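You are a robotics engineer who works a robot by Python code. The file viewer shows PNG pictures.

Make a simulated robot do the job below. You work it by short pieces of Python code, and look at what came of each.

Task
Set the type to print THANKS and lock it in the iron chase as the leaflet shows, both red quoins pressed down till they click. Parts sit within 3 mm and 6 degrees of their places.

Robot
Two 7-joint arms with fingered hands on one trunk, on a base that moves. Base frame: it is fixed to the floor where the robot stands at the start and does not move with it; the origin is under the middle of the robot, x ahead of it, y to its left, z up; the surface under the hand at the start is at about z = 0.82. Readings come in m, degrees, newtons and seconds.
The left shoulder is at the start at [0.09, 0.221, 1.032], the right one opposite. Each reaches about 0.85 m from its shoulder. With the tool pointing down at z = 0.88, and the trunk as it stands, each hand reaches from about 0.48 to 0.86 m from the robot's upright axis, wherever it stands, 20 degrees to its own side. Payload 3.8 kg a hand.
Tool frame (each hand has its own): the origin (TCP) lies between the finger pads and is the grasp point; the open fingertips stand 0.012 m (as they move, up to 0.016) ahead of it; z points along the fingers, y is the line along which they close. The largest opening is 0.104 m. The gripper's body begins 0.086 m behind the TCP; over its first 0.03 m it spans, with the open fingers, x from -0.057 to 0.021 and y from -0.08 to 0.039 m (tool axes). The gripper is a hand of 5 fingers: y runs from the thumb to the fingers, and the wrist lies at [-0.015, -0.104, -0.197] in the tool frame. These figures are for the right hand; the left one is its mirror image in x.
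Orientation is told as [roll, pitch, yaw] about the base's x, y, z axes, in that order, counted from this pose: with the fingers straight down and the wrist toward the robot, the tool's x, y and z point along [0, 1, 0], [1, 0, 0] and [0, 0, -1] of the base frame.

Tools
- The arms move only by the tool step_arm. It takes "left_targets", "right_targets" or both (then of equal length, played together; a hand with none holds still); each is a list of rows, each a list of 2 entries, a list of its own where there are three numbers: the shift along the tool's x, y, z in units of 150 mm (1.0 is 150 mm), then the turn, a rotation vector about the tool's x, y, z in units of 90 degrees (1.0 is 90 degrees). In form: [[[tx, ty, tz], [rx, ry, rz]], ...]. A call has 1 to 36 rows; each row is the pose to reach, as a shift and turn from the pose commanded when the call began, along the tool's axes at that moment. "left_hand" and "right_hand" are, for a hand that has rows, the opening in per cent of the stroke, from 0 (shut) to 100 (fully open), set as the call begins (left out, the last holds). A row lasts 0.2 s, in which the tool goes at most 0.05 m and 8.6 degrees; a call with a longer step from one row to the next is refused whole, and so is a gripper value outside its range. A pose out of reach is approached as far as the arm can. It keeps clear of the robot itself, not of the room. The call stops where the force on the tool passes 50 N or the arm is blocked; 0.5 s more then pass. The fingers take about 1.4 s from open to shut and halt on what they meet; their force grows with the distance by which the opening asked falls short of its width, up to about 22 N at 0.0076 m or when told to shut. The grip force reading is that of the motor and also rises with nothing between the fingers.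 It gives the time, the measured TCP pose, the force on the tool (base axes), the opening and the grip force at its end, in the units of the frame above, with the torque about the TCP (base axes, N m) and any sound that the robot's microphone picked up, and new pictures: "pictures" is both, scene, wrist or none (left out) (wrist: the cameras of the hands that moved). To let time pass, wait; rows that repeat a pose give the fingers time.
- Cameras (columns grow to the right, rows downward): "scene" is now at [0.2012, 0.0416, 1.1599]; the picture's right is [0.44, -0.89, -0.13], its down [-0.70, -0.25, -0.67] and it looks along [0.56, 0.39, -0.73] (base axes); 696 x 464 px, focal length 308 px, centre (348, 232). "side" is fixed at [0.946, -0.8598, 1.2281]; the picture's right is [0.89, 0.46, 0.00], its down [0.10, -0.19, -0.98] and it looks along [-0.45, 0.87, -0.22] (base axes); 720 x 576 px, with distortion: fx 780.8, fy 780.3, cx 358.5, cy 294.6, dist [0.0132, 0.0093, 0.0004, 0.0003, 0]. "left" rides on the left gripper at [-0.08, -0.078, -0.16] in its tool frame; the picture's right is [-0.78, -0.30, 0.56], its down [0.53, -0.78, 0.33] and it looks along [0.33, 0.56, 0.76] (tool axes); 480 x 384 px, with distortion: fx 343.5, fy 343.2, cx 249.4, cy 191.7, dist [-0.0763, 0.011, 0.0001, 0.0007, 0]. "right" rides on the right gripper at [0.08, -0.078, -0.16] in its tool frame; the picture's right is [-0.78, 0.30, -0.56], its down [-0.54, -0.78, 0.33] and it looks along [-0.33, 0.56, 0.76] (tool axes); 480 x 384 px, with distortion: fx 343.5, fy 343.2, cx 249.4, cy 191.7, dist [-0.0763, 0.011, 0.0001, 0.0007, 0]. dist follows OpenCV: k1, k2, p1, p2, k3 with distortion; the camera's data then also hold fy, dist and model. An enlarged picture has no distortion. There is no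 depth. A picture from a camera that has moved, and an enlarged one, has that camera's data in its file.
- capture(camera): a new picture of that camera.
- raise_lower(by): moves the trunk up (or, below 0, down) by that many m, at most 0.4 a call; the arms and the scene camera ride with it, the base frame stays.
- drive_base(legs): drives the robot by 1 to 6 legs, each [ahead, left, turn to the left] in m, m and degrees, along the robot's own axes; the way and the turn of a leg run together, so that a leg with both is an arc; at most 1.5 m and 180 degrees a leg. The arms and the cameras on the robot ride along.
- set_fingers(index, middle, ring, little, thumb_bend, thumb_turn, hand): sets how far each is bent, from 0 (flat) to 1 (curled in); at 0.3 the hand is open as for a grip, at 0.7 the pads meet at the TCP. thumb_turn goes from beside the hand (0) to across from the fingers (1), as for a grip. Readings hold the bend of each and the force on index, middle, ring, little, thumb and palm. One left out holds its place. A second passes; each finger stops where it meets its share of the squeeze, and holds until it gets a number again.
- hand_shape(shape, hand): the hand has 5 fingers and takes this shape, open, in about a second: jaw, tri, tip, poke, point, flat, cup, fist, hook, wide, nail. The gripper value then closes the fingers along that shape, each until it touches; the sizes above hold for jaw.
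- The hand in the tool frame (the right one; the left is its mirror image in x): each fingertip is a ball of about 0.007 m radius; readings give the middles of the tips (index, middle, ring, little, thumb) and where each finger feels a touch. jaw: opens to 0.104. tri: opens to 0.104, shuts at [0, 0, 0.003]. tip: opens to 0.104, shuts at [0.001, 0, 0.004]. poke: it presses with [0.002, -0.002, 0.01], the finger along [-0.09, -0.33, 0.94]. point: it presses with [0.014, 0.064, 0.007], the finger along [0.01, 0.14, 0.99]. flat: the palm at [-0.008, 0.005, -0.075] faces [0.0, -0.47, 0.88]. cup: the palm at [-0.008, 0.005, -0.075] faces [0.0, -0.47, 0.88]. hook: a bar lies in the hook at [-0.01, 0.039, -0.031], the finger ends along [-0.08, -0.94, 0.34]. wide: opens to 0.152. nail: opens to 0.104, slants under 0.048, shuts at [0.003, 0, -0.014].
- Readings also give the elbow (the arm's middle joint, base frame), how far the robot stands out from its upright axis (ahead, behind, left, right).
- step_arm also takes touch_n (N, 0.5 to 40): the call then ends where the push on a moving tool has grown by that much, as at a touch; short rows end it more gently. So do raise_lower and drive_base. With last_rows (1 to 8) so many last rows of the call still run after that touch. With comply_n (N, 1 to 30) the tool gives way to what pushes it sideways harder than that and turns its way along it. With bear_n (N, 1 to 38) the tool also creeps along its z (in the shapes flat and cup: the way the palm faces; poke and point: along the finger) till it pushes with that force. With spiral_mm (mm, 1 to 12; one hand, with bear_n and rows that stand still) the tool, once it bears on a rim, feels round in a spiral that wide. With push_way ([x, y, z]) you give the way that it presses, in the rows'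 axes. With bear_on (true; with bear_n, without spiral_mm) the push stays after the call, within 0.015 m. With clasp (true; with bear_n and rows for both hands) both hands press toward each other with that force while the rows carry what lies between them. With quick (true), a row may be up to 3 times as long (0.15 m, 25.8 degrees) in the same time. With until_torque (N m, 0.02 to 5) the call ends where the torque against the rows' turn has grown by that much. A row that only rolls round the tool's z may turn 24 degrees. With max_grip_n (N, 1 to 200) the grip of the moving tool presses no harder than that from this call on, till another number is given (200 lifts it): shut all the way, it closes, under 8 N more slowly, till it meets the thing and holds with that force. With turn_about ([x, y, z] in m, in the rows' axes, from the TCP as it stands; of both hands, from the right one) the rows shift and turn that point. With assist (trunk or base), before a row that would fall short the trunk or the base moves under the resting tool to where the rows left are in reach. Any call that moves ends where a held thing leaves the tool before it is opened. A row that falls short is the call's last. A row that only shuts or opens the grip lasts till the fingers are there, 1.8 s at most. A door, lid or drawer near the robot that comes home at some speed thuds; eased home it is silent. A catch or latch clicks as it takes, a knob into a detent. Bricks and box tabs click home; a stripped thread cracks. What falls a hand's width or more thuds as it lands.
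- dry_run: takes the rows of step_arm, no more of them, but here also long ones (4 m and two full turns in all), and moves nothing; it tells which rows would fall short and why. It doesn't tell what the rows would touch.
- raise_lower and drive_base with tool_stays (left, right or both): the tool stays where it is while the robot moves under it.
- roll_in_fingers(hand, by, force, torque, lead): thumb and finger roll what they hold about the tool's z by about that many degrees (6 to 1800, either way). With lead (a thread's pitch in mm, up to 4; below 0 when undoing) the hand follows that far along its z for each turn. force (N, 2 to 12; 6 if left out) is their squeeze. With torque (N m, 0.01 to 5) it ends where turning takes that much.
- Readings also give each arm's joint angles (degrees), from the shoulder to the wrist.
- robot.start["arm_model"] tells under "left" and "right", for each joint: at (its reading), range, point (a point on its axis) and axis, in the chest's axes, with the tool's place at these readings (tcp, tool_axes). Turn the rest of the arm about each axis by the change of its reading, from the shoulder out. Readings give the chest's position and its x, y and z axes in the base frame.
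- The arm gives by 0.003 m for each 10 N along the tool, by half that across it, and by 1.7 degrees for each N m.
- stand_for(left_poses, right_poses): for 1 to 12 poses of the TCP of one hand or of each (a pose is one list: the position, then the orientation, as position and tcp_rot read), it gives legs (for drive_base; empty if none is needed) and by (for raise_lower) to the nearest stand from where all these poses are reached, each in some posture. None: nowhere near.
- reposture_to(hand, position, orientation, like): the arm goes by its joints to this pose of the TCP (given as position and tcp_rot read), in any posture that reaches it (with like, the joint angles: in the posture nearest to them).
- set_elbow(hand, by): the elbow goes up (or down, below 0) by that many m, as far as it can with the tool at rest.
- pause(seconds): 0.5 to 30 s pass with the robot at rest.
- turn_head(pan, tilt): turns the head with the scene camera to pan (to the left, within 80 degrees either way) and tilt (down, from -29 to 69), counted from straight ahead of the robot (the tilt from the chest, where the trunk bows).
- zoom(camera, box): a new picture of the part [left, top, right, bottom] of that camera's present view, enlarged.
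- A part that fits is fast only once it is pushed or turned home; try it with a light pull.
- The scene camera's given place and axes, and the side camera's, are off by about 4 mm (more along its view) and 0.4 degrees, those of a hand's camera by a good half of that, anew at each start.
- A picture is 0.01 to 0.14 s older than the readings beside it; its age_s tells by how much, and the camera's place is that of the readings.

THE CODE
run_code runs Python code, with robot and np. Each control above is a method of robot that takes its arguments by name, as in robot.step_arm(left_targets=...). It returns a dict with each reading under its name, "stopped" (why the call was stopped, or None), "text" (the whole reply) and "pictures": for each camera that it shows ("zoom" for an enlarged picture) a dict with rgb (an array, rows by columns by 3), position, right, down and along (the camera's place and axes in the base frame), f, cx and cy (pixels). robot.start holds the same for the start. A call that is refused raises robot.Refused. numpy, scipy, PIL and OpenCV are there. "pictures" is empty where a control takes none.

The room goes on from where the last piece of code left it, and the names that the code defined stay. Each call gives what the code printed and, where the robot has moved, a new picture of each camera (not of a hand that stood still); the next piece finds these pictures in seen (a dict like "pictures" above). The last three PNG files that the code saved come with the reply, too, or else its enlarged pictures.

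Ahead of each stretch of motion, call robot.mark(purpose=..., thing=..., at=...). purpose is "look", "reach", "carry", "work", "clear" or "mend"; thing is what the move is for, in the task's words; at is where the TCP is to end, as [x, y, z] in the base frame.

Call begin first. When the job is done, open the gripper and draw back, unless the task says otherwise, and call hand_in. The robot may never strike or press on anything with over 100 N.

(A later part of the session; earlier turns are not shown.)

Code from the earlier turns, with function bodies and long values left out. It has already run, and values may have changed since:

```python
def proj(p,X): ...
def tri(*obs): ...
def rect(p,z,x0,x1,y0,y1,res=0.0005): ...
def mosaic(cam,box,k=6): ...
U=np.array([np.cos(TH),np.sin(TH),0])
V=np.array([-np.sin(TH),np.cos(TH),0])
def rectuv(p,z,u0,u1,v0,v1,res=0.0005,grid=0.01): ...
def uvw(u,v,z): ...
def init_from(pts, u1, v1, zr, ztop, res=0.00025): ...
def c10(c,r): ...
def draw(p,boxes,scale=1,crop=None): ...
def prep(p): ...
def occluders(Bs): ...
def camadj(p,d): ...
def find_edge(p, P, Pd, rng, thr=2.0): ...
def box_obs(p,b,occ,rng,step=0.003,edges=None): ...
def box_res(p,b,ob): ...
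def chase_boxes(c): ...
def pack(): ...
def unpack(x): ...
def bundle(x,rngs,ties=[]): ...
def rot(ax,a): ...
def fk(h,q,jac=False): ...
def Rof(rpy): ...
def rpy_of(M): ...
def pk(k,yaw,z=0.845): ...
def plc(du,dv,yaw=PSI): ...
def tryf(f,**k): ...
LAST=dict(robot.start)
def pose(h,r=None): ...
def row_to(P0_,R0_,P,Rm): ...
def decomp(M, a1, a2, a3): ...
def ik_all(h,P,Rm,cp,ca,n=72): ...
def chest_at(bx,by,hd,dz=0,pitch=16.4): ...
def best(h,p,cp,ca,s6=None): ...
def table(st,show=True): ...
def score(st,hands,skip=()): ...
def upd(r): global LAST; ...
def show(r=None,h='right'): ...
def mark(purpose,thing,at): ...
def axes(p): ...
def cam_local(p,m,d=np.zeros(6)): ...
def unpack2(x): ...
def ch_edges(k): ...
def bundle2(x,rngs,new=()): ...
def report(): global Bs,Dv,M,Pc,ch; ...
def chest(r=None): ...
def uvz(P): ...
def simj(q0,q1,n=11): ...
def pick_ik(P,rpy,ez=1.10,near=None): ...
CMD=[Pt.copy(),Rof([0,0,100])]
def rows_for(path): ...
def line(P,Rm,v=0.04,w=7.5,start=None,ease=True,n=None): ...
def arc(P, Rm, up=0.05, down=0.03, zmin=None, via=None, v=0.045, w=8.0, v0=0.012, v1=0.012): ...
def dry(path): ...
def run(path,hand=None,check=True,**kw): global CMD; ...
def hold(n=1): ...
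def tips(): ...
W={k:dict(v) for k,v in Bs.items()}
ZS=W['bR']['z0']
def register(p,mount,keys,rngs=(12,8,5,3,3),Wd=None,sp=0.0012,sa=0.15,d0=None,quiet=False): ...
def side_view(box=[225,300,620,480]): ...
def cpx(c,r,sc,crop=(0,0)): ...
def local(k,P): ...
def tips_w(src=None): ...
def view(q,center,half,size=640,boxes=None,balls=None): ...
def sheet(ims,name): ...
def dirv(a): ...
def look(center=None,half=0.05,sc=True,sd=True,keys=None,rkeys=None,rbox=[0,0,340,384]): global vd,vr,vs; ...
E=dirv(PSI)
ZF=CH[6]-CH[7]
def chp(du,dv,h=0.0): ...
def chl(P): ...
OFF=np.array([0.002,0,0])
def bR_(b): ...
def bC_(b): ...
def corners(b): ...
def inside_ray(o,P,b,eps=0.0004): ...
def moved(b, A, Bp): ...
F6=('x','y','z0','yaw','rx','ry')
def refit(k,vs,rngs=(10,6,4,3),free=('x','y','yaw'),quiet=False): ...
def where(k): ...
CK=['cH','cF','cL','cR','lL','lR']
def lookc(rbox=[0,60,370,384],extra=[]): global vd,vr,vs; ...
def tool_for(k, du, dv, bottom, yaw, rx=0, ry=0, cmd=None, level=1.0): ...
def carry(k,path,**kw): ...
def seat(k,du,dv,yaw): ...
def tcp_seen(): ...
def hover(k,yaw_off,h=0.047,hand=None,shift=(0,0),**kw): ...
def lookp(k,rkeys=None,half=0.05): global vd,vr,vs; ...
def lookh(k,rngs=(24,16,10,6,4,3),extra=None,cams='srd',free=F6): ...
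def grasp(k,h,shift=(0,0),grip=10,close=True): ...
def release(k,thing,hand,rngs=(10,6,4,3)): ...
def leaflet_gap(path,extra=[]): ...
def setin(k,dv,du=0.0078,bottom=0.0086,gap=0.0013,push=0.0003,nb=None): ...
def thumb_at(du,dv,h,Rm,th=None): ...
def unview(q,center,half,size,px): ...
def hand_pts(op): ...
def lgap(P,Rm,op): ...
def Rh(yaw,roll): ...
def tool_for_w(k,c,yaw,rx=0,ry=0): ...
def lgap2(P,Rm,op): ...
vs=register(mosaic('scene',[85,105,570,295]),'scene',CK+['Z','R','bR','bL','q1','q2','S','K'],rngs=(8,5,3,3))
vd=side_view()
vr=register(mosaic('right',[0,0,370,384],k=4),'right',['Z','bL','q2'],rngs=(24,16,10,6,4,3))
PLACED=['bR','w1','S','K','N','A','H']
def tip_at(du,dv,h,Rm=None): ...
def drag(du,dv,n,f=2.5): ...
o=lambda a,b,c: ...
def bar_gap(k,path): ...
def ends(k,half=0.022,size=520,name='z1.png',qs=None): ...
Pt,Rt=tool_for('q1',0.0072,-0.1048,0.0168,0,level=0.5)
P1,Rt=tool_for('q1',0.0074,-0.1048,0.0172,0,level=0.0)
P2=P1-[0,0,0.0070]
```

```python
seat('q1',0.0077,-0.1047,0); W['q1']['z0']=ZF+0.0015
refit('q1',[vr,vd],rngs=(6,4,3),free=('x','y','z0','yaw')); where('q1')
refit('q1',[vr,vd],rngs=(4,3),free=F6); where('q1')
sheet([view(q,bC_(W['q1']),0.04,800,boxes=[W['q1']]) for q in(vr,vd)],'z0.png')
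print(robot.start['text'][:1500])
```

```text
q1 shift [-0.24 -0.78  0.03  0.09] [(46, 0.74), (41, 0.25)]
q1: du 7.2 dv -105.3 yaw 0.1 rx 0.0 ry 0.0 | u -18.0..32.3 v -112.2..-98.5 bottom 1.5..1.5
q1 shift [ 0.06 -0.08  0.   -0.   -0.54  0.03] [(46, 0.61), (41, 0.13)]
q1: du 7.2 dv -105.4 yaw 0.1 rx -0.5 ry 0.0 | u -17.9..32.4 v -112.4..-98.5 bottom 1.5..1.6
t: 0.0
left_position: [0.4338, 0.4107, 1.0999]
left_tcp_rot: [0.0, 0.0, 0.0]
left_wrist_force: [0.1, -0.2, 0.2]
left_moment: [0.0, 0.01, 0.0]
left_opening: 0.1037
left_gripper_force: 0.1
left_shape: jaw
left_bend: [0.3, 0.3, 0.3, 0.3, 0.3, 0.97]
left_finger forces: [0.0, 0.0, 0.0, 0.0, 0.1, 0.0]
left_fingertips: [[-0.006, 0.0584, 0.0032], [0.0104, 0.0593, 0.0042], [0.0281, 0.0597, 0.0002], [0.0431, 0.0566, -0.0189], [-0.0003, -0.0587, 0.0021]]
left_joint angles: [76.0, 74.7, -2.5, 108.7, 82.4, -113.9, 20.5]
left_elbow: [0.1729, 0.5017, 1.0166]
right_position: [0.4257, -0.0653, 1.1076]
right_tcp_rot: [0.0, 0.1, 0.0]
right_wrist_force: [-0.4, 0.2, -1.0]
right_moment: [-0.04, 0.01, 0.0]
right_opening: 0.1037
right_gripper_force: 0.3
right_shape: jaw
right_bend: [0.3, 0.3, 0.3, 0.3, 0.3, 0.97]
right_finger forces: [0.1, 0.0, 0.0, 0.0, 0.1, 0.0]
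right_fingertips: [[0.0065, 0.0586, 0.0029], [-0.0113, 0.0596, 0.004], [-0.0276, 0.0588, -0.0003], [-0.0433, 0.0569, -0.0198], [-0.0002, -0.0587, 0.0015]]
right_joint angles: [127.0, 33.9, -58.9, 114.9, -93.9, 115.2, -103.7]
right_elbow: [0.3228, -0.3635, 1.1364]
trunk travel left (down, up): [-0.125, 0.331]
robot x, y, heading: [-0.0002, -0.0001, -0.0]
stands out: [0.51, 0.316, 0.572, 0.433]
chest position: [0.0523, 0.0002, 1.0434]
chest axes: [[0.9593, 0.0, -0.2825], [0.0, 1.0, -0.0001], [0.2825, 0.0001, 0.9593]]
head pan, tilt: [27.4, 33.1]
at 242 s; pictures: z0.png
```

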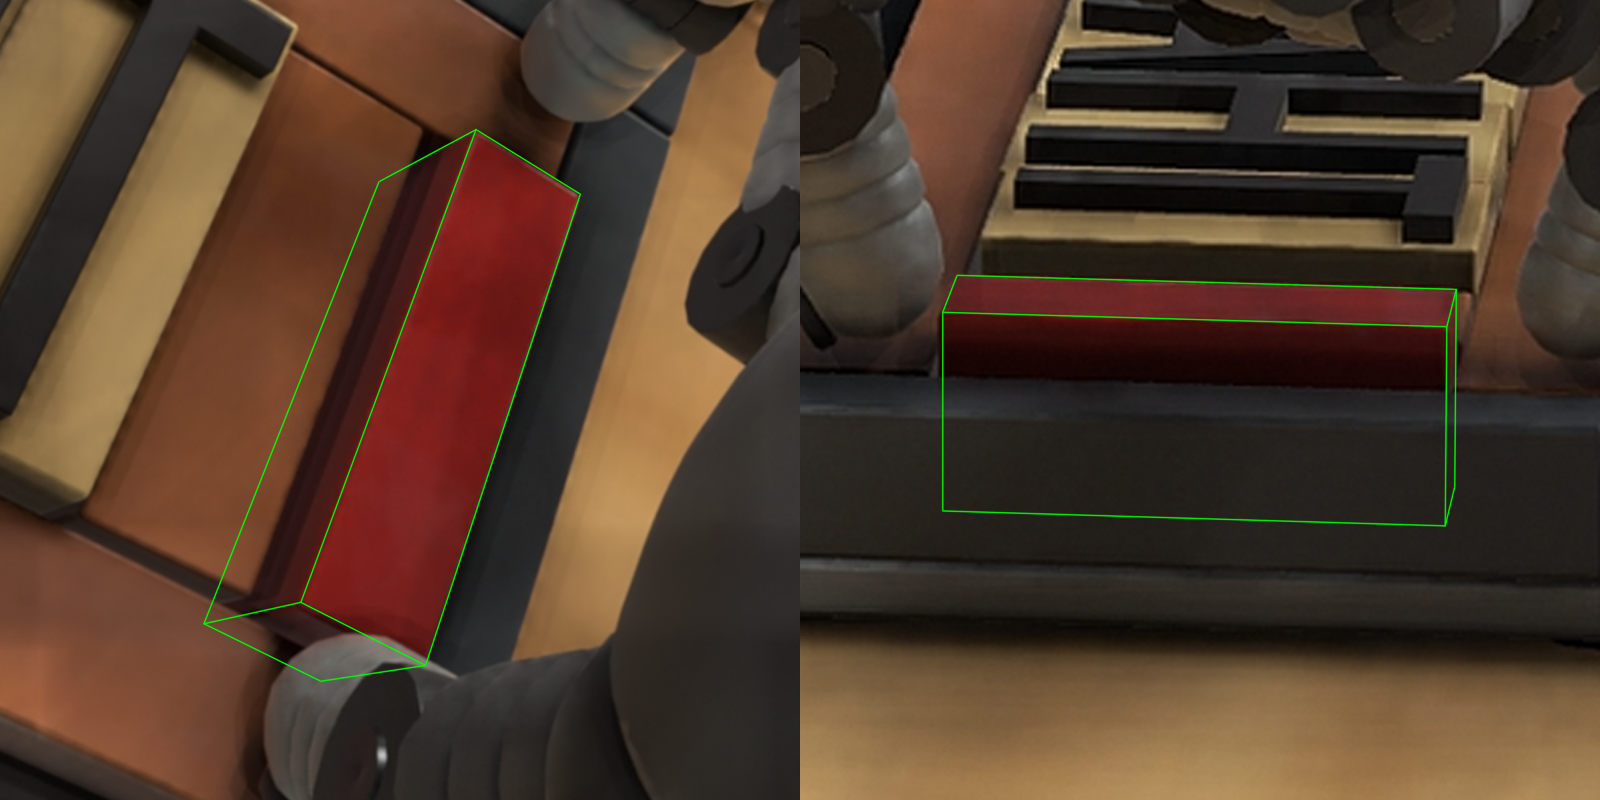

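```python
P=CMD[0]+[0,0,0.0105]-0.0008*E
mark('reach','short red quoin',P)
r=run([(P-[0,0,0.003],CMD[1]),(P,CMD[1])])
mark('work','short red quoin',P-[0,0,0.007])
r=run(hold(5),hand=0,max_grip_n=15,bear_n=15)
print(r['text'])
vd=side_view([310,295,430,391]); 
vr=register(mosaic('right',[0,60,370,384],k=4),'right',CK+PLACED,rngs=(24,16,10,6,4,3)); vr['k']=2
sheet([view(q,bC_(W['q1'])+[0,0,0.01],0.04,800,boxes=[W['q1']]) for q in(vr,vd)],'z0.png')
```

```text
t 242.5 cmd [0.363  0.2979 0.8654] [ 0.5 -0.1 21.6] err mm [-2.7 -1.4  2. ] [ 0.1  0.1 -0.2] F [0.5, 0.3, 0.3] M [-0.02, 0.01, -0.04] open 0.0577 grip 0.1 ff [0.1, 0.0, 0.1, 0.0, 0.1, 0.1] ["right joints allow a turn about the tool's z of: [100.0, -230.0]"]
t 245.8 cmd [0.363  0.2979 0.8654] [ 0.5 -0.1 21.6] err mm [-4.3 -0.7 -4.5] [ 0.4  0.2 -0.2] F [-4.7, -0.9, 14.2] M [0.0, 0.18, 0.01] open 0.0 grip 15.3 ff [0.1, 0.0, 0.0, 0.1, 28.1, 0.0] ["right joints allow a turn about the tool's z of: [100.0, -240.0]", 'heard: snap']
t: 245.8
left_position: [-0.0181, 0.6521, 1.1006]
left_tcp_rot: [0.1, -0.1, 35.9]
left_wrist_force: [0.3, 0.0, -0.3]
left_mean force: [0.04, 0.01, 0.18]
left_moment: [0.01, -0.02, -0.02]
left_opening: 0.1037
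left_gripper_force: 0.1
left_shape: jaw
left_bend: [0.3, 0.3, 0.3, 0.3, 0.3, 0.97]
left_finger forces: [0.1, 0.1, 0.0, 0.0, 0.0, 0.0]
left_fingertips: [[-0.006, 0.0584, 0.0032], [0.0104, 0.0593, 0.0042], [0.0281, 0.0597, 0.0002], [0.0431, 0.0566, -0.0189], [-0.0003, -0.0587, 0.0021]]
left_joint angles: [78.1, 74.4, -3.6, 108.2, 82.3, -114.6, 20.4]
left_elbow: [-0.2794, 0.5754, 1.018]
right_position: [0.3587, 0.2972, 0.8609]
right_tcp_rot: [0.9, -0.1, 21.4]
right_wrist_force: [-4.7, -0.9, 14.2]
right_mean force: [-2.57, -0.81, 10.5]
right_moment: [0.0, 0.18, 0.01]
right_opening: 0.0
right_gripper_force: 15.3
right_shape: tip
right_bend: [0.71, 0.98, 1.0, 1.0, 0.71, 1.0]
right_finger forces: [0.1, 0.0, 0.0, 0.1, 28.1, 0.0]
right_fingertips: [[0.0019, 0.0024, 0.0028], [-0.009, -0.0041, -0.0549], [-0.025, -0.0071, -0.0623], [-0.035, -0.008, -0.0679], [-0.0009, -0.0066, 0.0032]]
right_touch: [-, -, -, -, [0.0009, -0.0059, 0.0083]]
right_joint angles: [123.5, 42.8, -102.2, 120.6, 63.0, -84.1, 94.8]
right_elbow: [0.365, -0.0724, 1.0888]
right joints allow a turn about the tool's z of: [100.0, -240.0]
trunk travel left (down, up): [-0.12, 0.336]
robot x, y, heading: [-0.1272, 0.0673, 35.9]
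stands out: [0.573, 0.381, 0.572, 0.461]
chest position: [-0.085, 0.0964, 1.039]
chest axes: [[0.776, 0.5623, -0.2856], [-0.5869, 0.8097, -0.0006], [0.2309, 0.1681, 0.9584]]
head pan, tilt: [-21.9, 33.0]
heard: snap
reg right [-0.3  1.7 -1.6] [0.01 0.07 0.11] n 303 med 0.85
at 246 s; pictures: scene, right, side, z0.png
```

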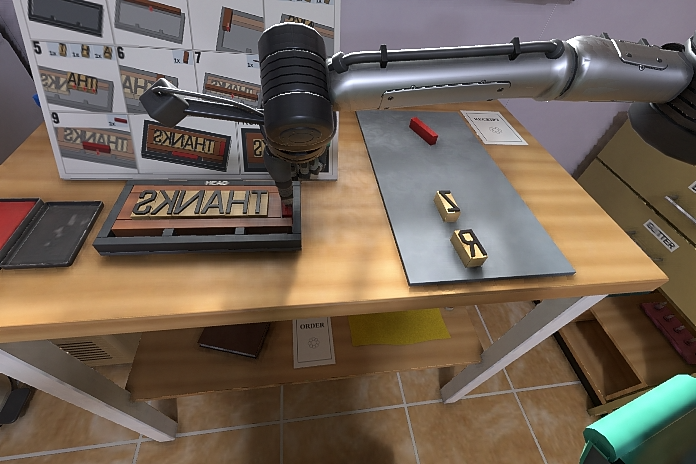

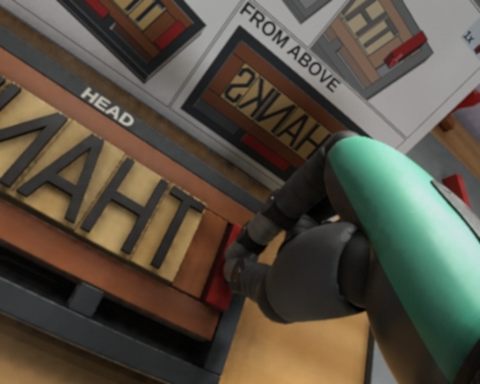

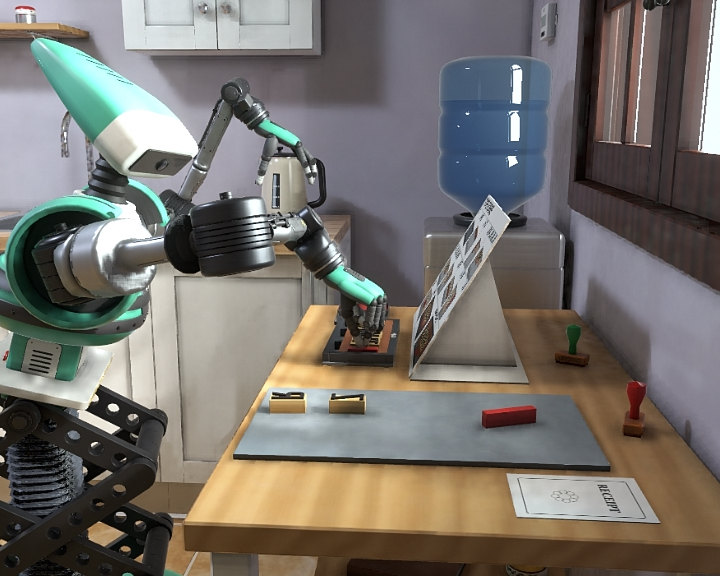

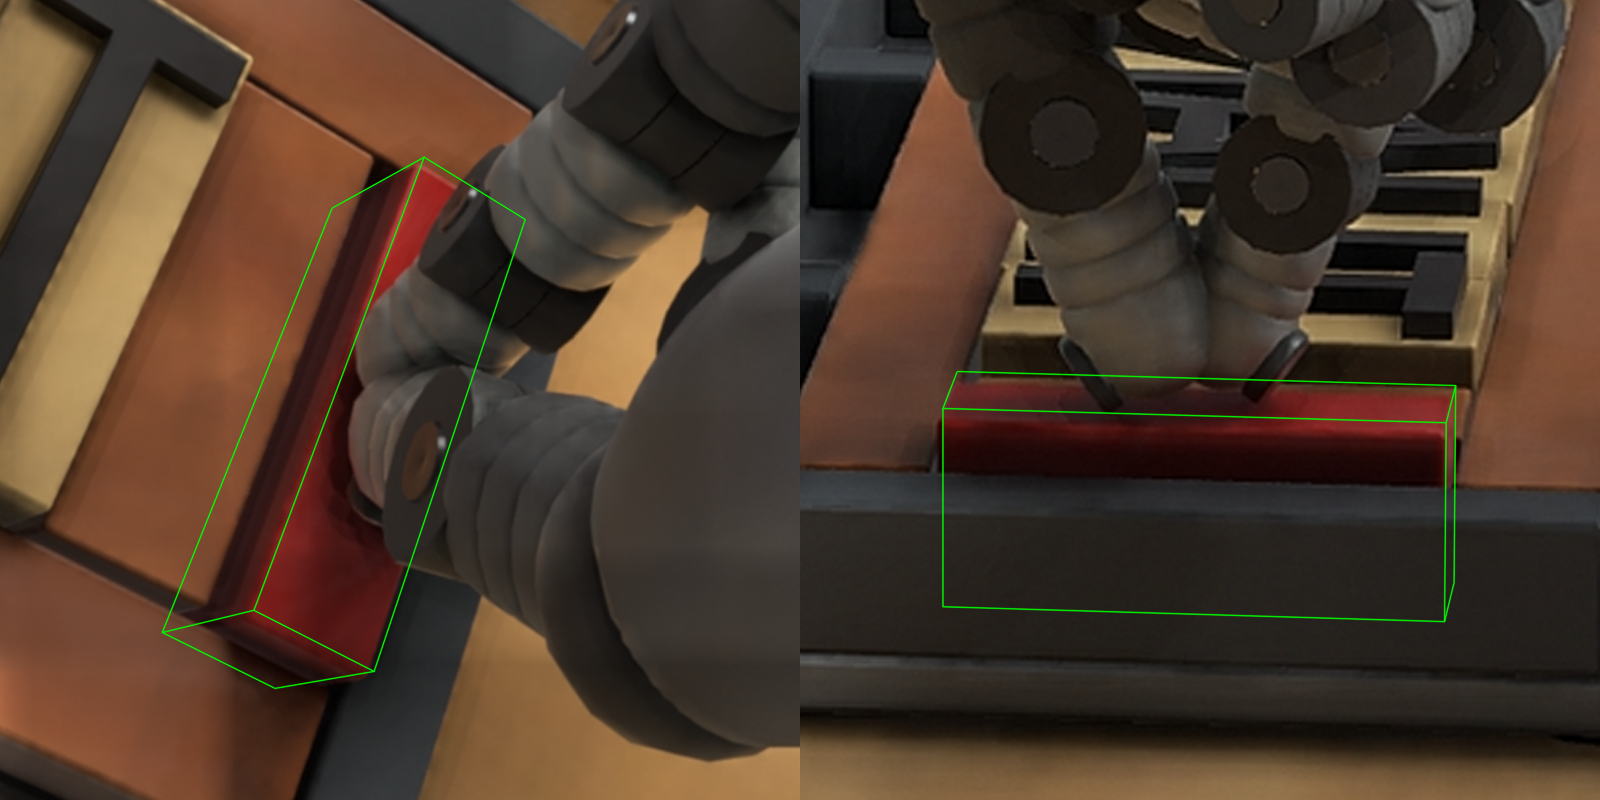

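```python
t=robot.dry_run(right_targets=[[[0,0,0],[0,0,0]]])['text']; print(t)
import re,json
ft=np.array(json.loads(re.search(r'\(base frame\): (\[\[.*\]\])',t).group(1)))
Pc=(ft-tips()@CMD[1].T).mean(0); print(Pc,Pc-CMD[0])
CMD=[CMD[0]+CMD[1][:,2]*((Pc-CMD[0])@CMD[1][:,2]),CMD[1]]; print(CMD[0])
b=W['q2']; P=np.array([b['x'],b['y'],ZS+0.05])-OFF
C0=CMD; CMD=[C0[0]+[0,0,0.025],C0[1]]
for via in (0.03,0.05,0.07):
    path=arc(P,Rof([0,0,b['yaw']]),up=0.012,down=0.01,via=-via*(U+V)/2**.5,v0=0.02); print(via,len(path),[round(lgap2(p,r_,0.09)*1000) for p,r_ in path])
CMD=C0; print(dry([(C0[0]+[0,0,0.025],C0[1])]+path))
```

```text
every row is in reach
right fingertips at the last pose, as now bent (base frame): [[0.363, 0.301, 0.85], [0.361, 0.288, 0.908], [0.364, 0.272, 0.914], [0.368, 0.261, 0.92], [0.356, 0.294, 0.85]]
[0.3617 0.2979 0.8527] [-0.0013 -0.     -0.0127]
[0.363  0.298  0.8527]
0.03 10 [32, 17, 0, 19, 50, 78, 104, 124, 127, 127]
0.05 10 [35, 24, 11, 31, 63, 91, 114, 131, 129, 127]
0.07 11 [37, 33, 25, 34, 62, 90, 112, 129, 136, 130, 127]
every row is in reach
at 246 s; pictures: scene, side
```

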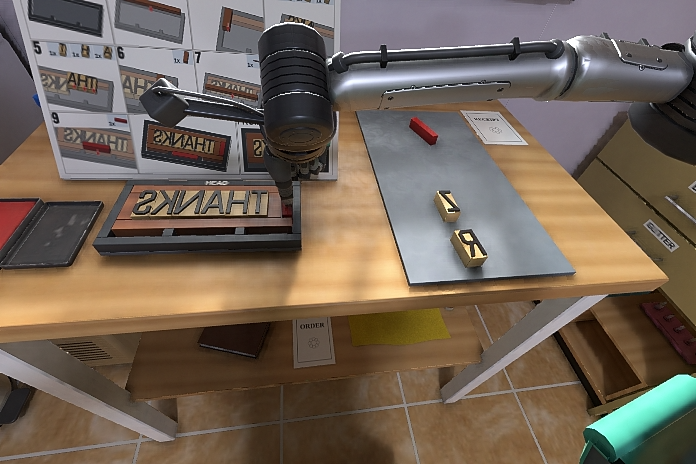

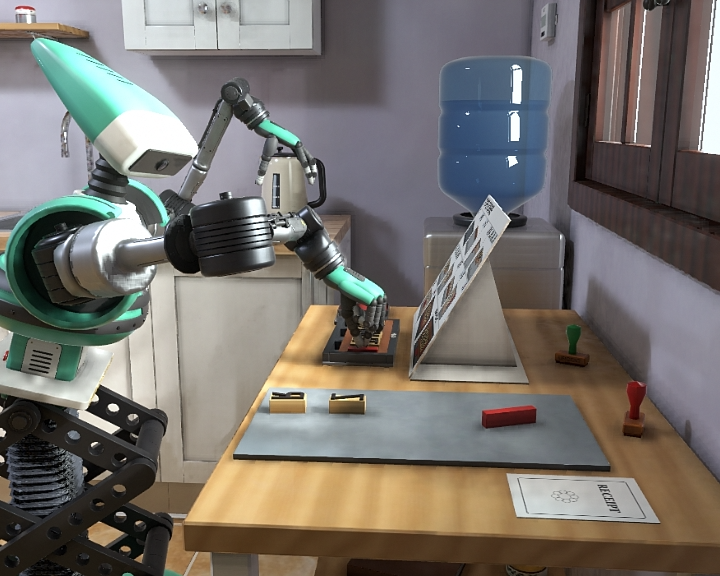

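```python
mark('clear','short red quoin',CMD[0]+[0,0,0.025])
r=run([(CMD[0]+[0,0,0.011],CMD[1]),(CMD[0]+[0,0,0.025],CMD[1])])
b=W['q2']; P=np.array([b['x'],b['y'],ZS+0.05])-OFF
mark('reach','long red quoin',P-[0,0,0.03])
path=arc(P,Rof([0,0,b['yaw']]),up=0.012,down=0.01,via=-0.075*(U+V)/2**.5,v0=0.02)
r=run(path,hand=86); print(tips()[[0,4]])
W['q1'].update(z0=ZF+0.0005,rx=0.,ry=0.)
lookp('q2',half=0.07)
refit('q1',[vs,vd],rngs=(5,4,3),free=('x','y','z0','yaw')); where('q1')
refit('bL',[vs,vd],rngs=(4,3)); where('bL')
sheet([view(vs,chp(0,0,0.015),0.14,1400)[350:1050]],'z1.png')
```

```text
t 246.8 cmd [0.363  0.298  0.8777] [ 0.5 -0.1 21.6] err mm [-1.  -1.5 -0.4] [ 0.   0.1 -0.1] F [1.0, -1.1, 0.0] M [0.0, -0.01, 0.0] open 0.0 grip 14.5 ff [0.0, 0.0, 0.1, 0.0, 0.1, 0.1] ["right joints allow a turn about the tool's z of: [120.0, -230.0]"]
t 249.5 cmd [0.669  0.1268 0.8767] [ 0.   0.  43.2] err mm [-1.2 -1.   1.3] [ 0.2 -0.1 -0.3] F [0.5, -0.4, 0.4] M [0.03, -0.01, -0.03] open 0.0908 grip 0.0 ff [0.0, 0.0, 0.0, 0.1, 0.1, 0.1] ["right joints allow a turn about the tool's z of: [120.0, -50.0]"]
[[ 0.0002  0.0522  0.0052]
 [-0.0009 -0.0532  0.003 ]]
reg scene [-0.5  0.5 -0.5] [ 0.01 -0.08 -0.03] n 638 med 0.57
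reg right [2.  0.5 0.2] [ 0.02 -0.04  0.04] n 72 med 0.41
q2 shift [-0.01 -0.06 -0.12] [(71, 0.85), (72, 0.58), (72, 0.27)]
seen-cmd [ 0.9 -0.4  1.7] [ 0.23 -0.12 -0.27] tcp in part [-1.   0.5 51.7]
q1 shift [-0.29  0.33 -0.32  0.52] [(64, 0.54), (43, 0.69)]
q1: du 7.1 dv -105.0 yaw 0.6 rx 0.0 ry 0.0 | u -18.1..32.3 v -112.1..-98.0 bottom 0.2..0.2
bL shift [-0.29 -0.14 -0.21] [(66, 0.37), (38, 0.48)]
bL: du -27.7 dv 0.4 yaw -89.8 rx 0.0 ry 0.0 | u -35.9..-19.4 v -111.6..112.4 bottom 0.0..0.0
at 250 s; pictures: scene, right, side, z0.png, z1.png
```

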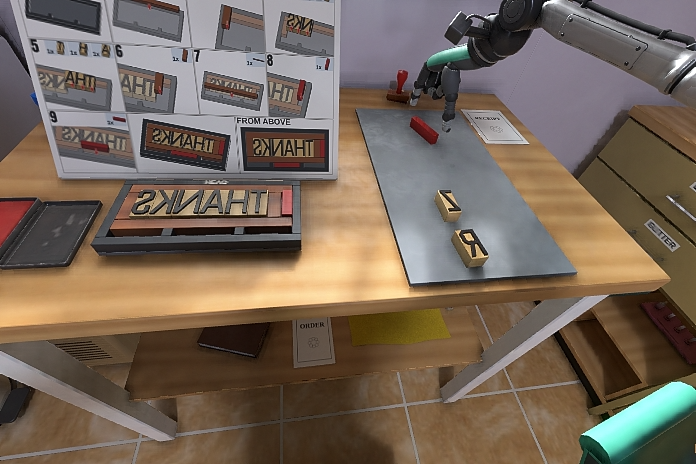

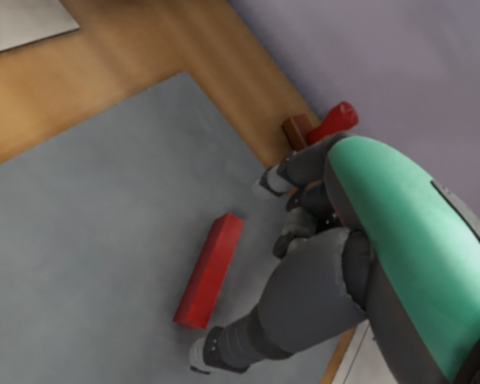

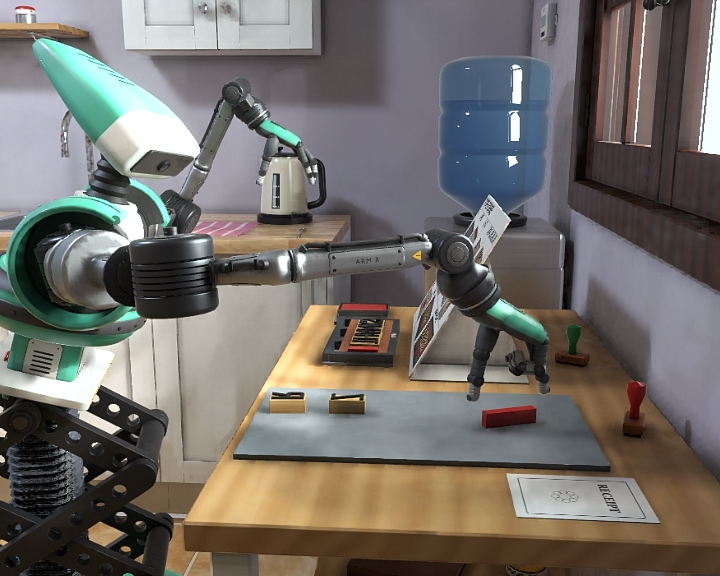

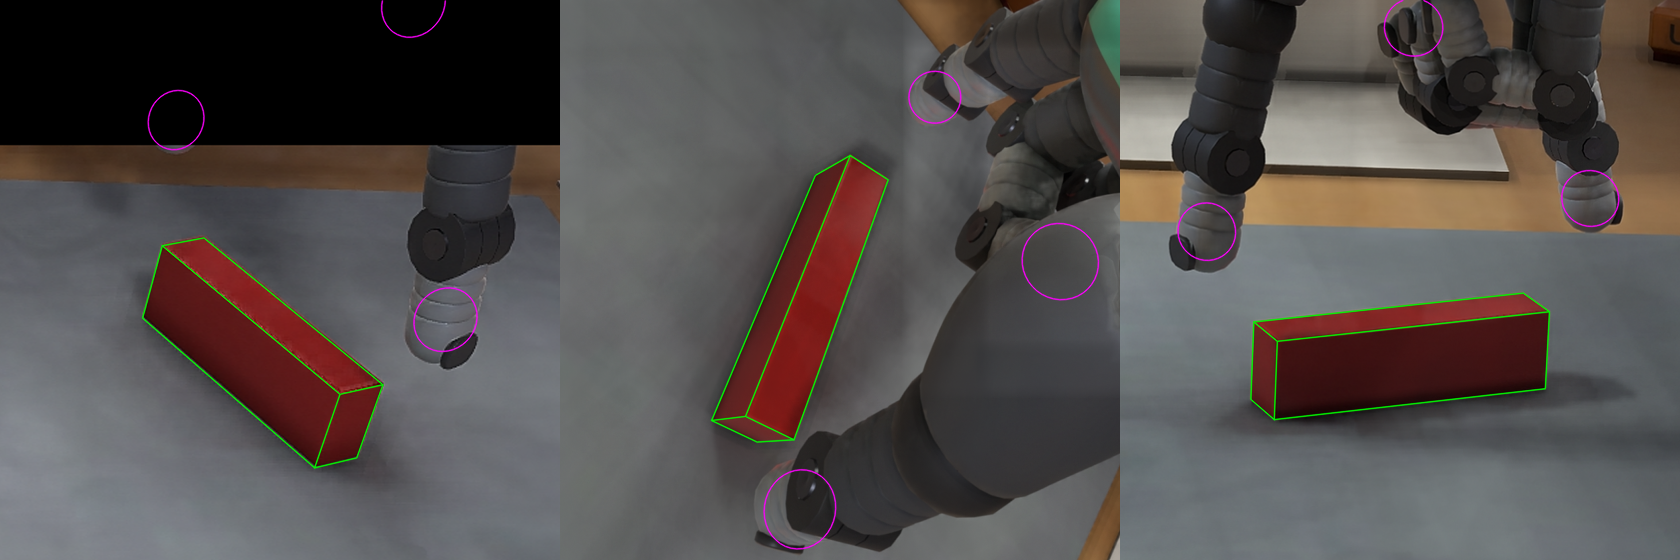

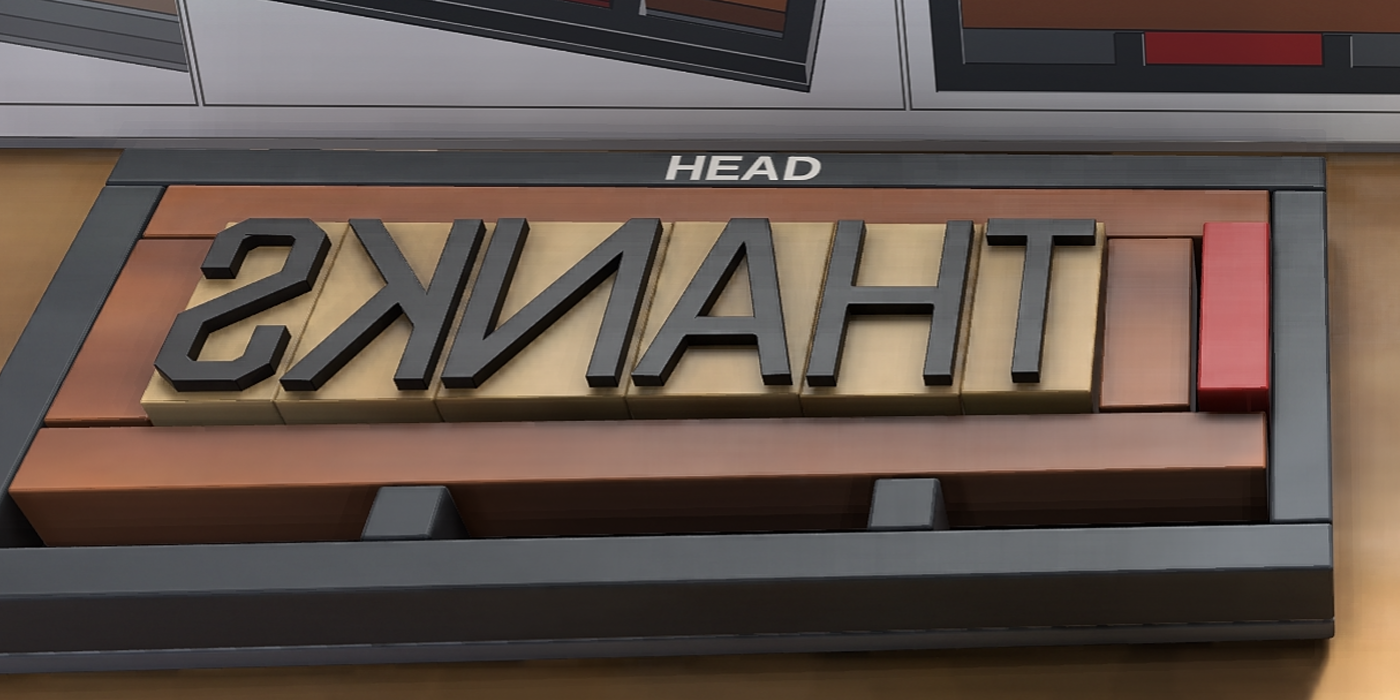

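```python
b=W['q2']; T_=tcp_seen()
tgt=np.array([b['x'],b['y'],ZS+0.0218])+0.0005*dirv(b['yaw']); P=tgt-(T_[0]-CMD[0])
mark('reach','long red quoin',P)
r=run(line(P,CMD[1],n=3)); print(tips()[[0,4]])
lookp('q2',half=0.06)
```

```text
t 250.7 cmd [0.6705 0.1274 0.8468] [ 0.   0.  43.2] err mm [-1.5 -0.4  0.9] [ 0.2 -0.1 -0.3] F [-0.1, 0.0, 0.0] M [-0.01, 0.0, 0.01] open 0.0908 grip 0.1 ff [0.0, 0.0, 0.0, 0.0, 0.0, 0.1] ["right joints allow a turn about the tool's z of: [120.0, -50.0]"]
[[ 0.0002  0.0522  0.0052]
 [-0.0009 -0.0532  0.003 ]]
reg scene [-0.6  0.7 -0.5] [ 0.   -0.1  -0.04] n 637 med 0.49
reg right [ 1.9  0.1 -0.6] [ 0.03 -0.02 -0.08] n 63 med 0.56
q2 shift [-0.   -0.03 -0.02] [(68, 1.05), (67, 0.8), (72, 0.52)]
seen-cmd [ 0.5 -0.4  0.3] [ 0.24 -0.1  -0.39] tcp in part [ 0.2  0.3 20.5]
at 251 s; pictures: scene, right, side, z0.png
```

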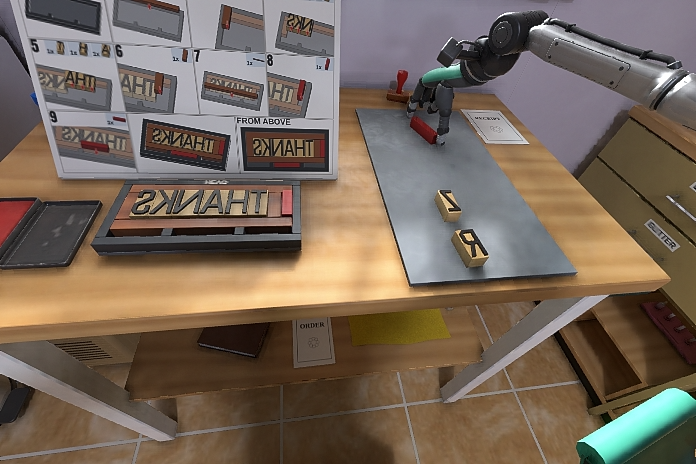

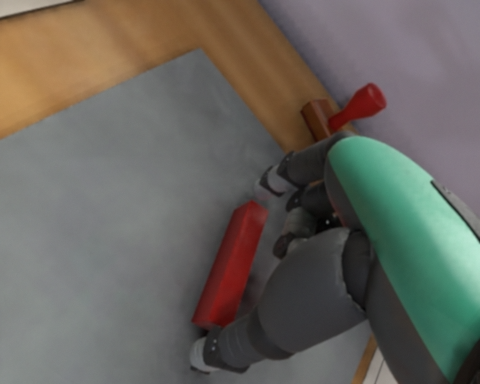

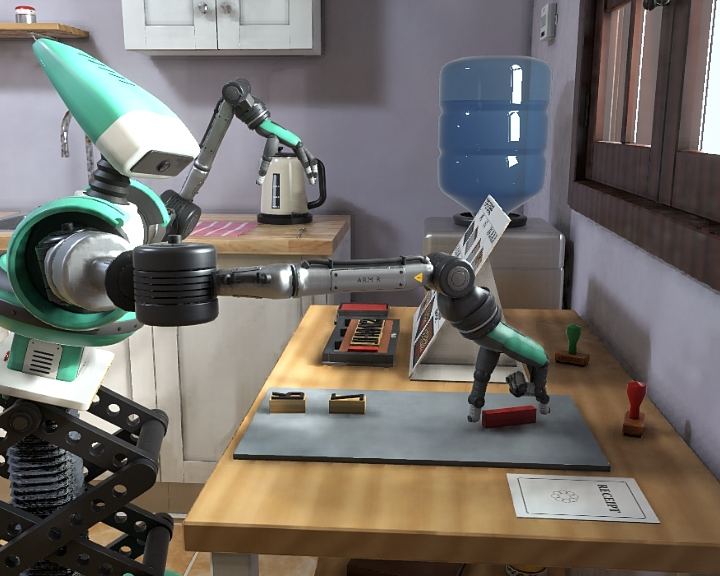

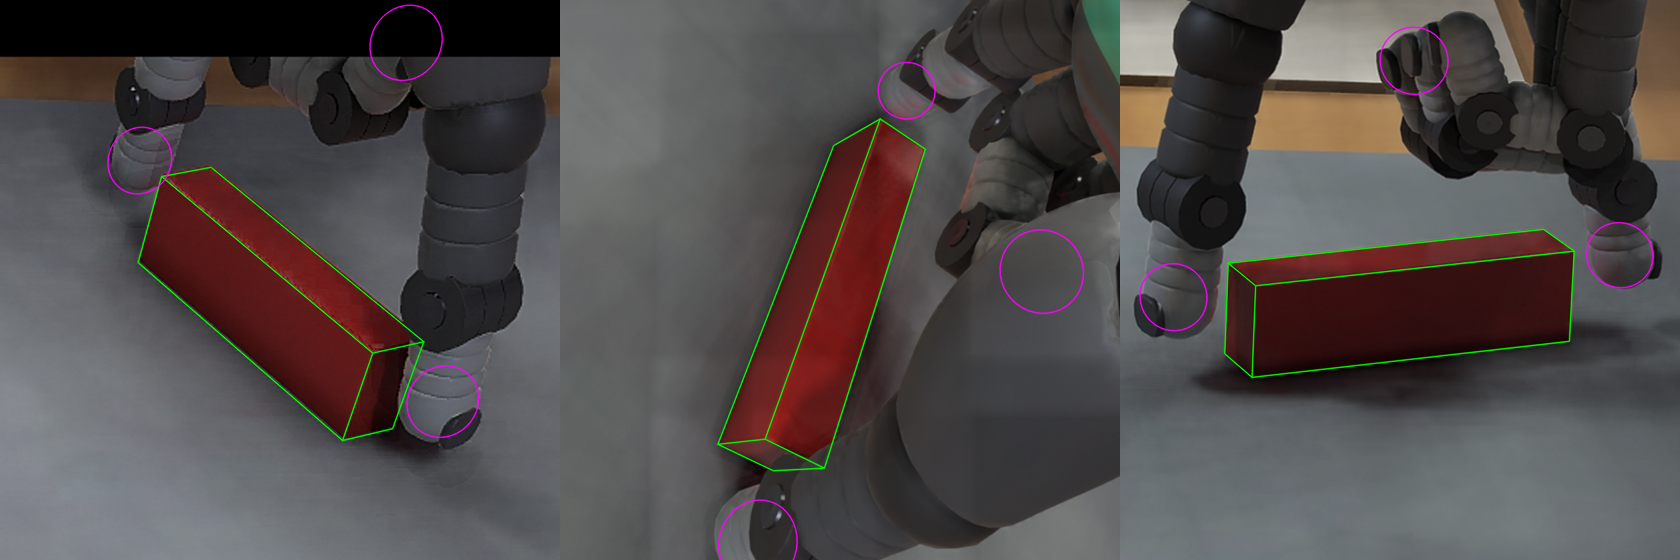

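```python
P=CMD[0]+[0,0,0.0005]
r=run([(P,CMD[1])]*3,hand=0,max_grip_n=12); print(tips()[[0,4]], LAST['right_touch'])
lookp('q2',half=0.06)
W['q2'].update(rx=0.,ry=0.)
# place: long axis along v (yaw +90), rolled so that the head-side bottom edge hangs lowest
Pt,Rt=tool_for('q2',-0.0420,0.0,0.024,90,rx=14)
bt=moved(W['q2'],(CMD[0]+OFF,CMD[1]),(Pt+OFF,Rt)); print(np.round(chl(corners(bt))*1000,1)); print(Pt,rpy_of(Rt))
for via in (0.04,0.06,0.08):
    path=arc(Pt,Rt,up=0.05,down=0.025,via=-via*U); print(via,len(path),dry(path),bar_gap('q2',path),[round(lgap2(p,r_,0.075)*1000) for p,r_ in path])
```

```text
t 252.4 cmd [0.6705 0.1274 0.8473] [ 0.   0.  43.2] err mm [-2.  -0.2  0.4] [ 0.2 -0.1 -0.3] F [1.2, 0.2, 0.4] M [0.02, -0.02, 0.02] open 0.0724 grip 12.3 ff [11.8, 0.1, 0.0, 0.0, 11.8, 0.0] ["right joints allow a turn about the tool's z of: [120.0, -50.0]"]
[[ 0.0007  0.0401  0.0044]
 [ 0.     -0.0436  0.0036]] [[0.0009, 0.0357, 0.0039], None, None, None, [0.0, -0.0395, 0.0029]]
reg scene [-0.8  0.6 -0.5] [ 0.   -0.11 -0.04] n 638 med 0.48
reg right [ 2.3  0.5 -0.2] [ 0.06 -0.07 -0.05] n 61 med 0.43
q2 shift [-0.35 -0.36 -0.04] [(68, 0.66), (61, 0.6), (65, 1.22)]
seen-cmd [0.5 0.3 0.3] [ 0.27 -0.15 -0.36] tcp in part [ 1.2  0.8 21. ]
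[[-37.9 -37.3  22.7]
 [-37.9  37.3  22.7]
 [-51.1  37.3  26. ]
 [-51.1 -37.3  26. ]
 [-32.9 -37.3  42.6]
 [-32.9  37.3  42.6]
 [-46.1  37.3  45.9]
 [-46.1 -37.3  45.9]]
[0.2761 0.3809 0.8707] [ 13.9999  -0.0442 111.866 ]
0.04 14 every row is in reach [(170, 17, 124), (157, 41, 128), (126, 49, 113), (93, 49, 81), (59, 49, 47), (24, 49, 22), (17, 48, 19), (42, 48, 32), (66, 48, 52), (88, 48, 69), (109, 49, 86), (126, 47, 99), (131, 38, 102), (123, 23, 95)] [124, 128, 100, 65, 29, -3, 6, 32, 52, 69, 86, 99, 102, 95]
0.06 14 every row is in reach [(170, 17, 124), (157, 41, 129), (128, 48, 116), (97, 49, 85), (65, 49, 54), (33, 49, 34), (28, 48, 33), (54, 48, 45), (78, 48, 65), (99, 48, 81), (117, 49, 94), (130, 47, 103), (131, 38, 102), (123, 23, 95)] [124, 129, 103, 70, 36, 8, 18, 45, 65, 81, 94, 103, 102, 95]
0.08 14 every row is in reach [(170, 18, 124), (157, 41, 131), (130, 48, 118), (101, 49, 89), (71, 49, 60), (43, 49, 45), (41, 48, 47), (67, 48, 60), (91, 48, 78), (111, 48, 94), (127, 49, 104), (134, 47, 107), (131, 39, 103), (123, 23, 95)] [124, 131, 105, 74, 42, 19, 29, 57, 78, 94, 104, 107, 103, 95]
at 252 s; pictures: scene, right, side, z0.png
```

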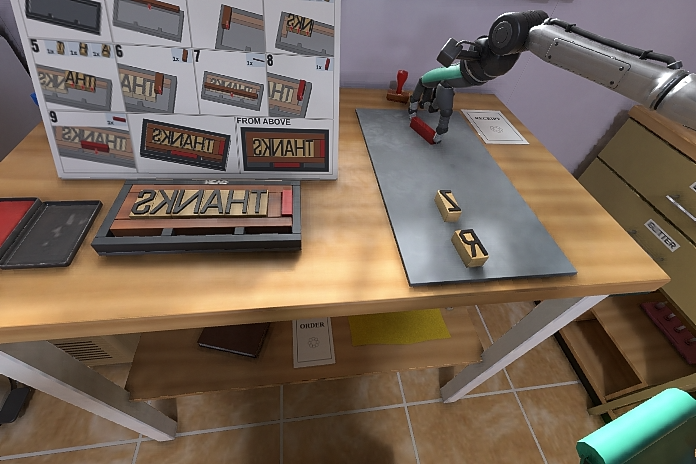

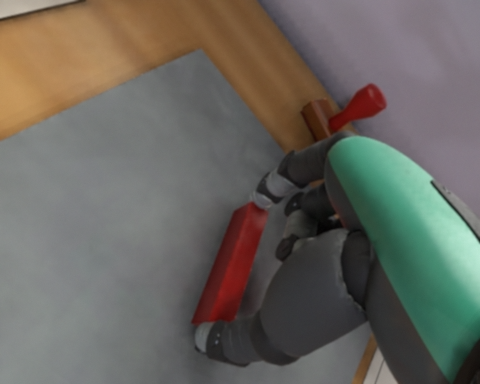

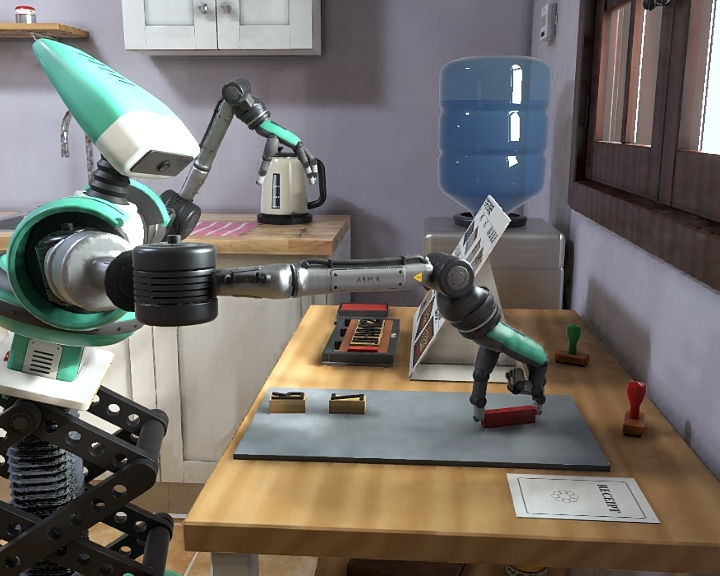

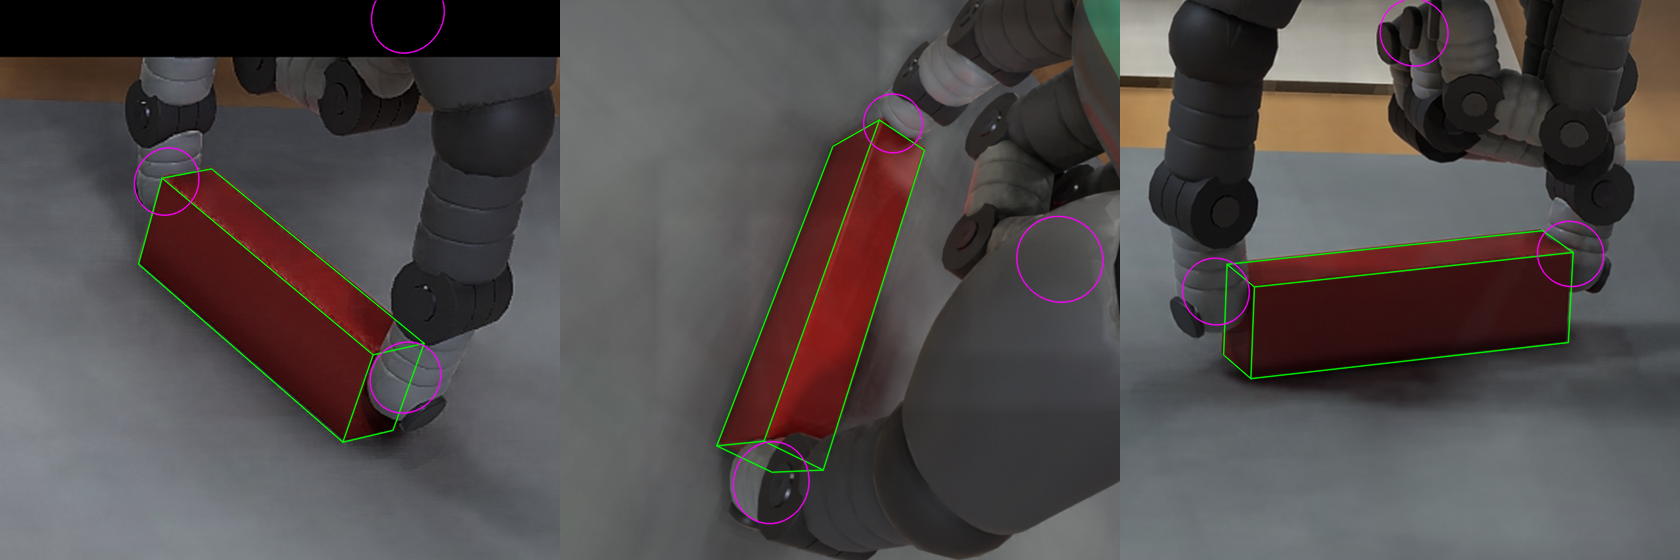

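```python
Pt,Rt=tool_for('q2',-0.0412,0.0,0.022,90,rx=14)
path=arc(Pt,Rt,up=0.05,down=0.025,via=-0.095*U); print(len(path),dry(path),[round(lgap2(p,r_,0.075)*1000) for p,r_ in path])
mark('carry','long red quoin',Pt)
r=carry('q2',path); print(tips()[[0,4]],LAST['right_touch'],LAST['right_joint angles'])
if 'q1' not in PLACED: PLACED.append('q1')
lookh('q2'); print(np.round(chl(corners(W['q2']))*1000,1)[:4])
```

```text
15 every row is in reach [123, 130, 112, 85, 56, 31, 28, 52, 78, 95, 107, 112, 109, 101, 93]
t 255.9 cmd [0.2768 0.3812 0.8687] [ 14.   -0.  111.9] err mm [-1.9 -1.3 -1.6] [-0.1 -0.1  0. ] F [1.4, 0.2, -0.1] M [0.02, 0.0, -0.01] open 0.0703 grip 12.4 ff [11.8, 0.1, 0.0, 0.0, 11.8, 0.0] ["right joints allow a turn about the tool's z of: [190.0, -80.0]"]
[[ 0.0005  0.0397  0.0038]
 [ 0.0013 -0.0441  0.0032]] [[0.0008, 0.0359, 0.0037], None, None, None, [0.0014, -0.0384, 0.0029]] [111.3, 34.4, -91.3, 93.0, 118.7, -60.0, -19.3]
reg scene [-0.6  0.5 -0.5] [ 0.01 -0.09 -0.03] n 594 med 0.49
reg right [ 0.5  0.2 -0.2] [ 0.06 -0.12 -0.03] n 186 med 0.68
q2 shift [-0.75  0.64 -1.9   0.35  1.47  0.28] [(65, 0.48), (65, 0.85), (60, 0.56)]
q2: du -41.7 dv 0.9 yaw 90.4 rx 15.5 ry 0.3 | u -51.2..-32.1 v -36.5..38.2 bottom 18.5..22.5
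seen-cmd [-1.1 -0.9 -1.7] tcp in chase [-41.5   2.3  40.5]
[[-37.6 -36.4  18.8]
 [-38.   38.1  18.5]
 [-51.2  38.   22.1]
 [-50.8 -36.5  22.5]]
at 256 s; pictures: scene, right, side, z0.png
```

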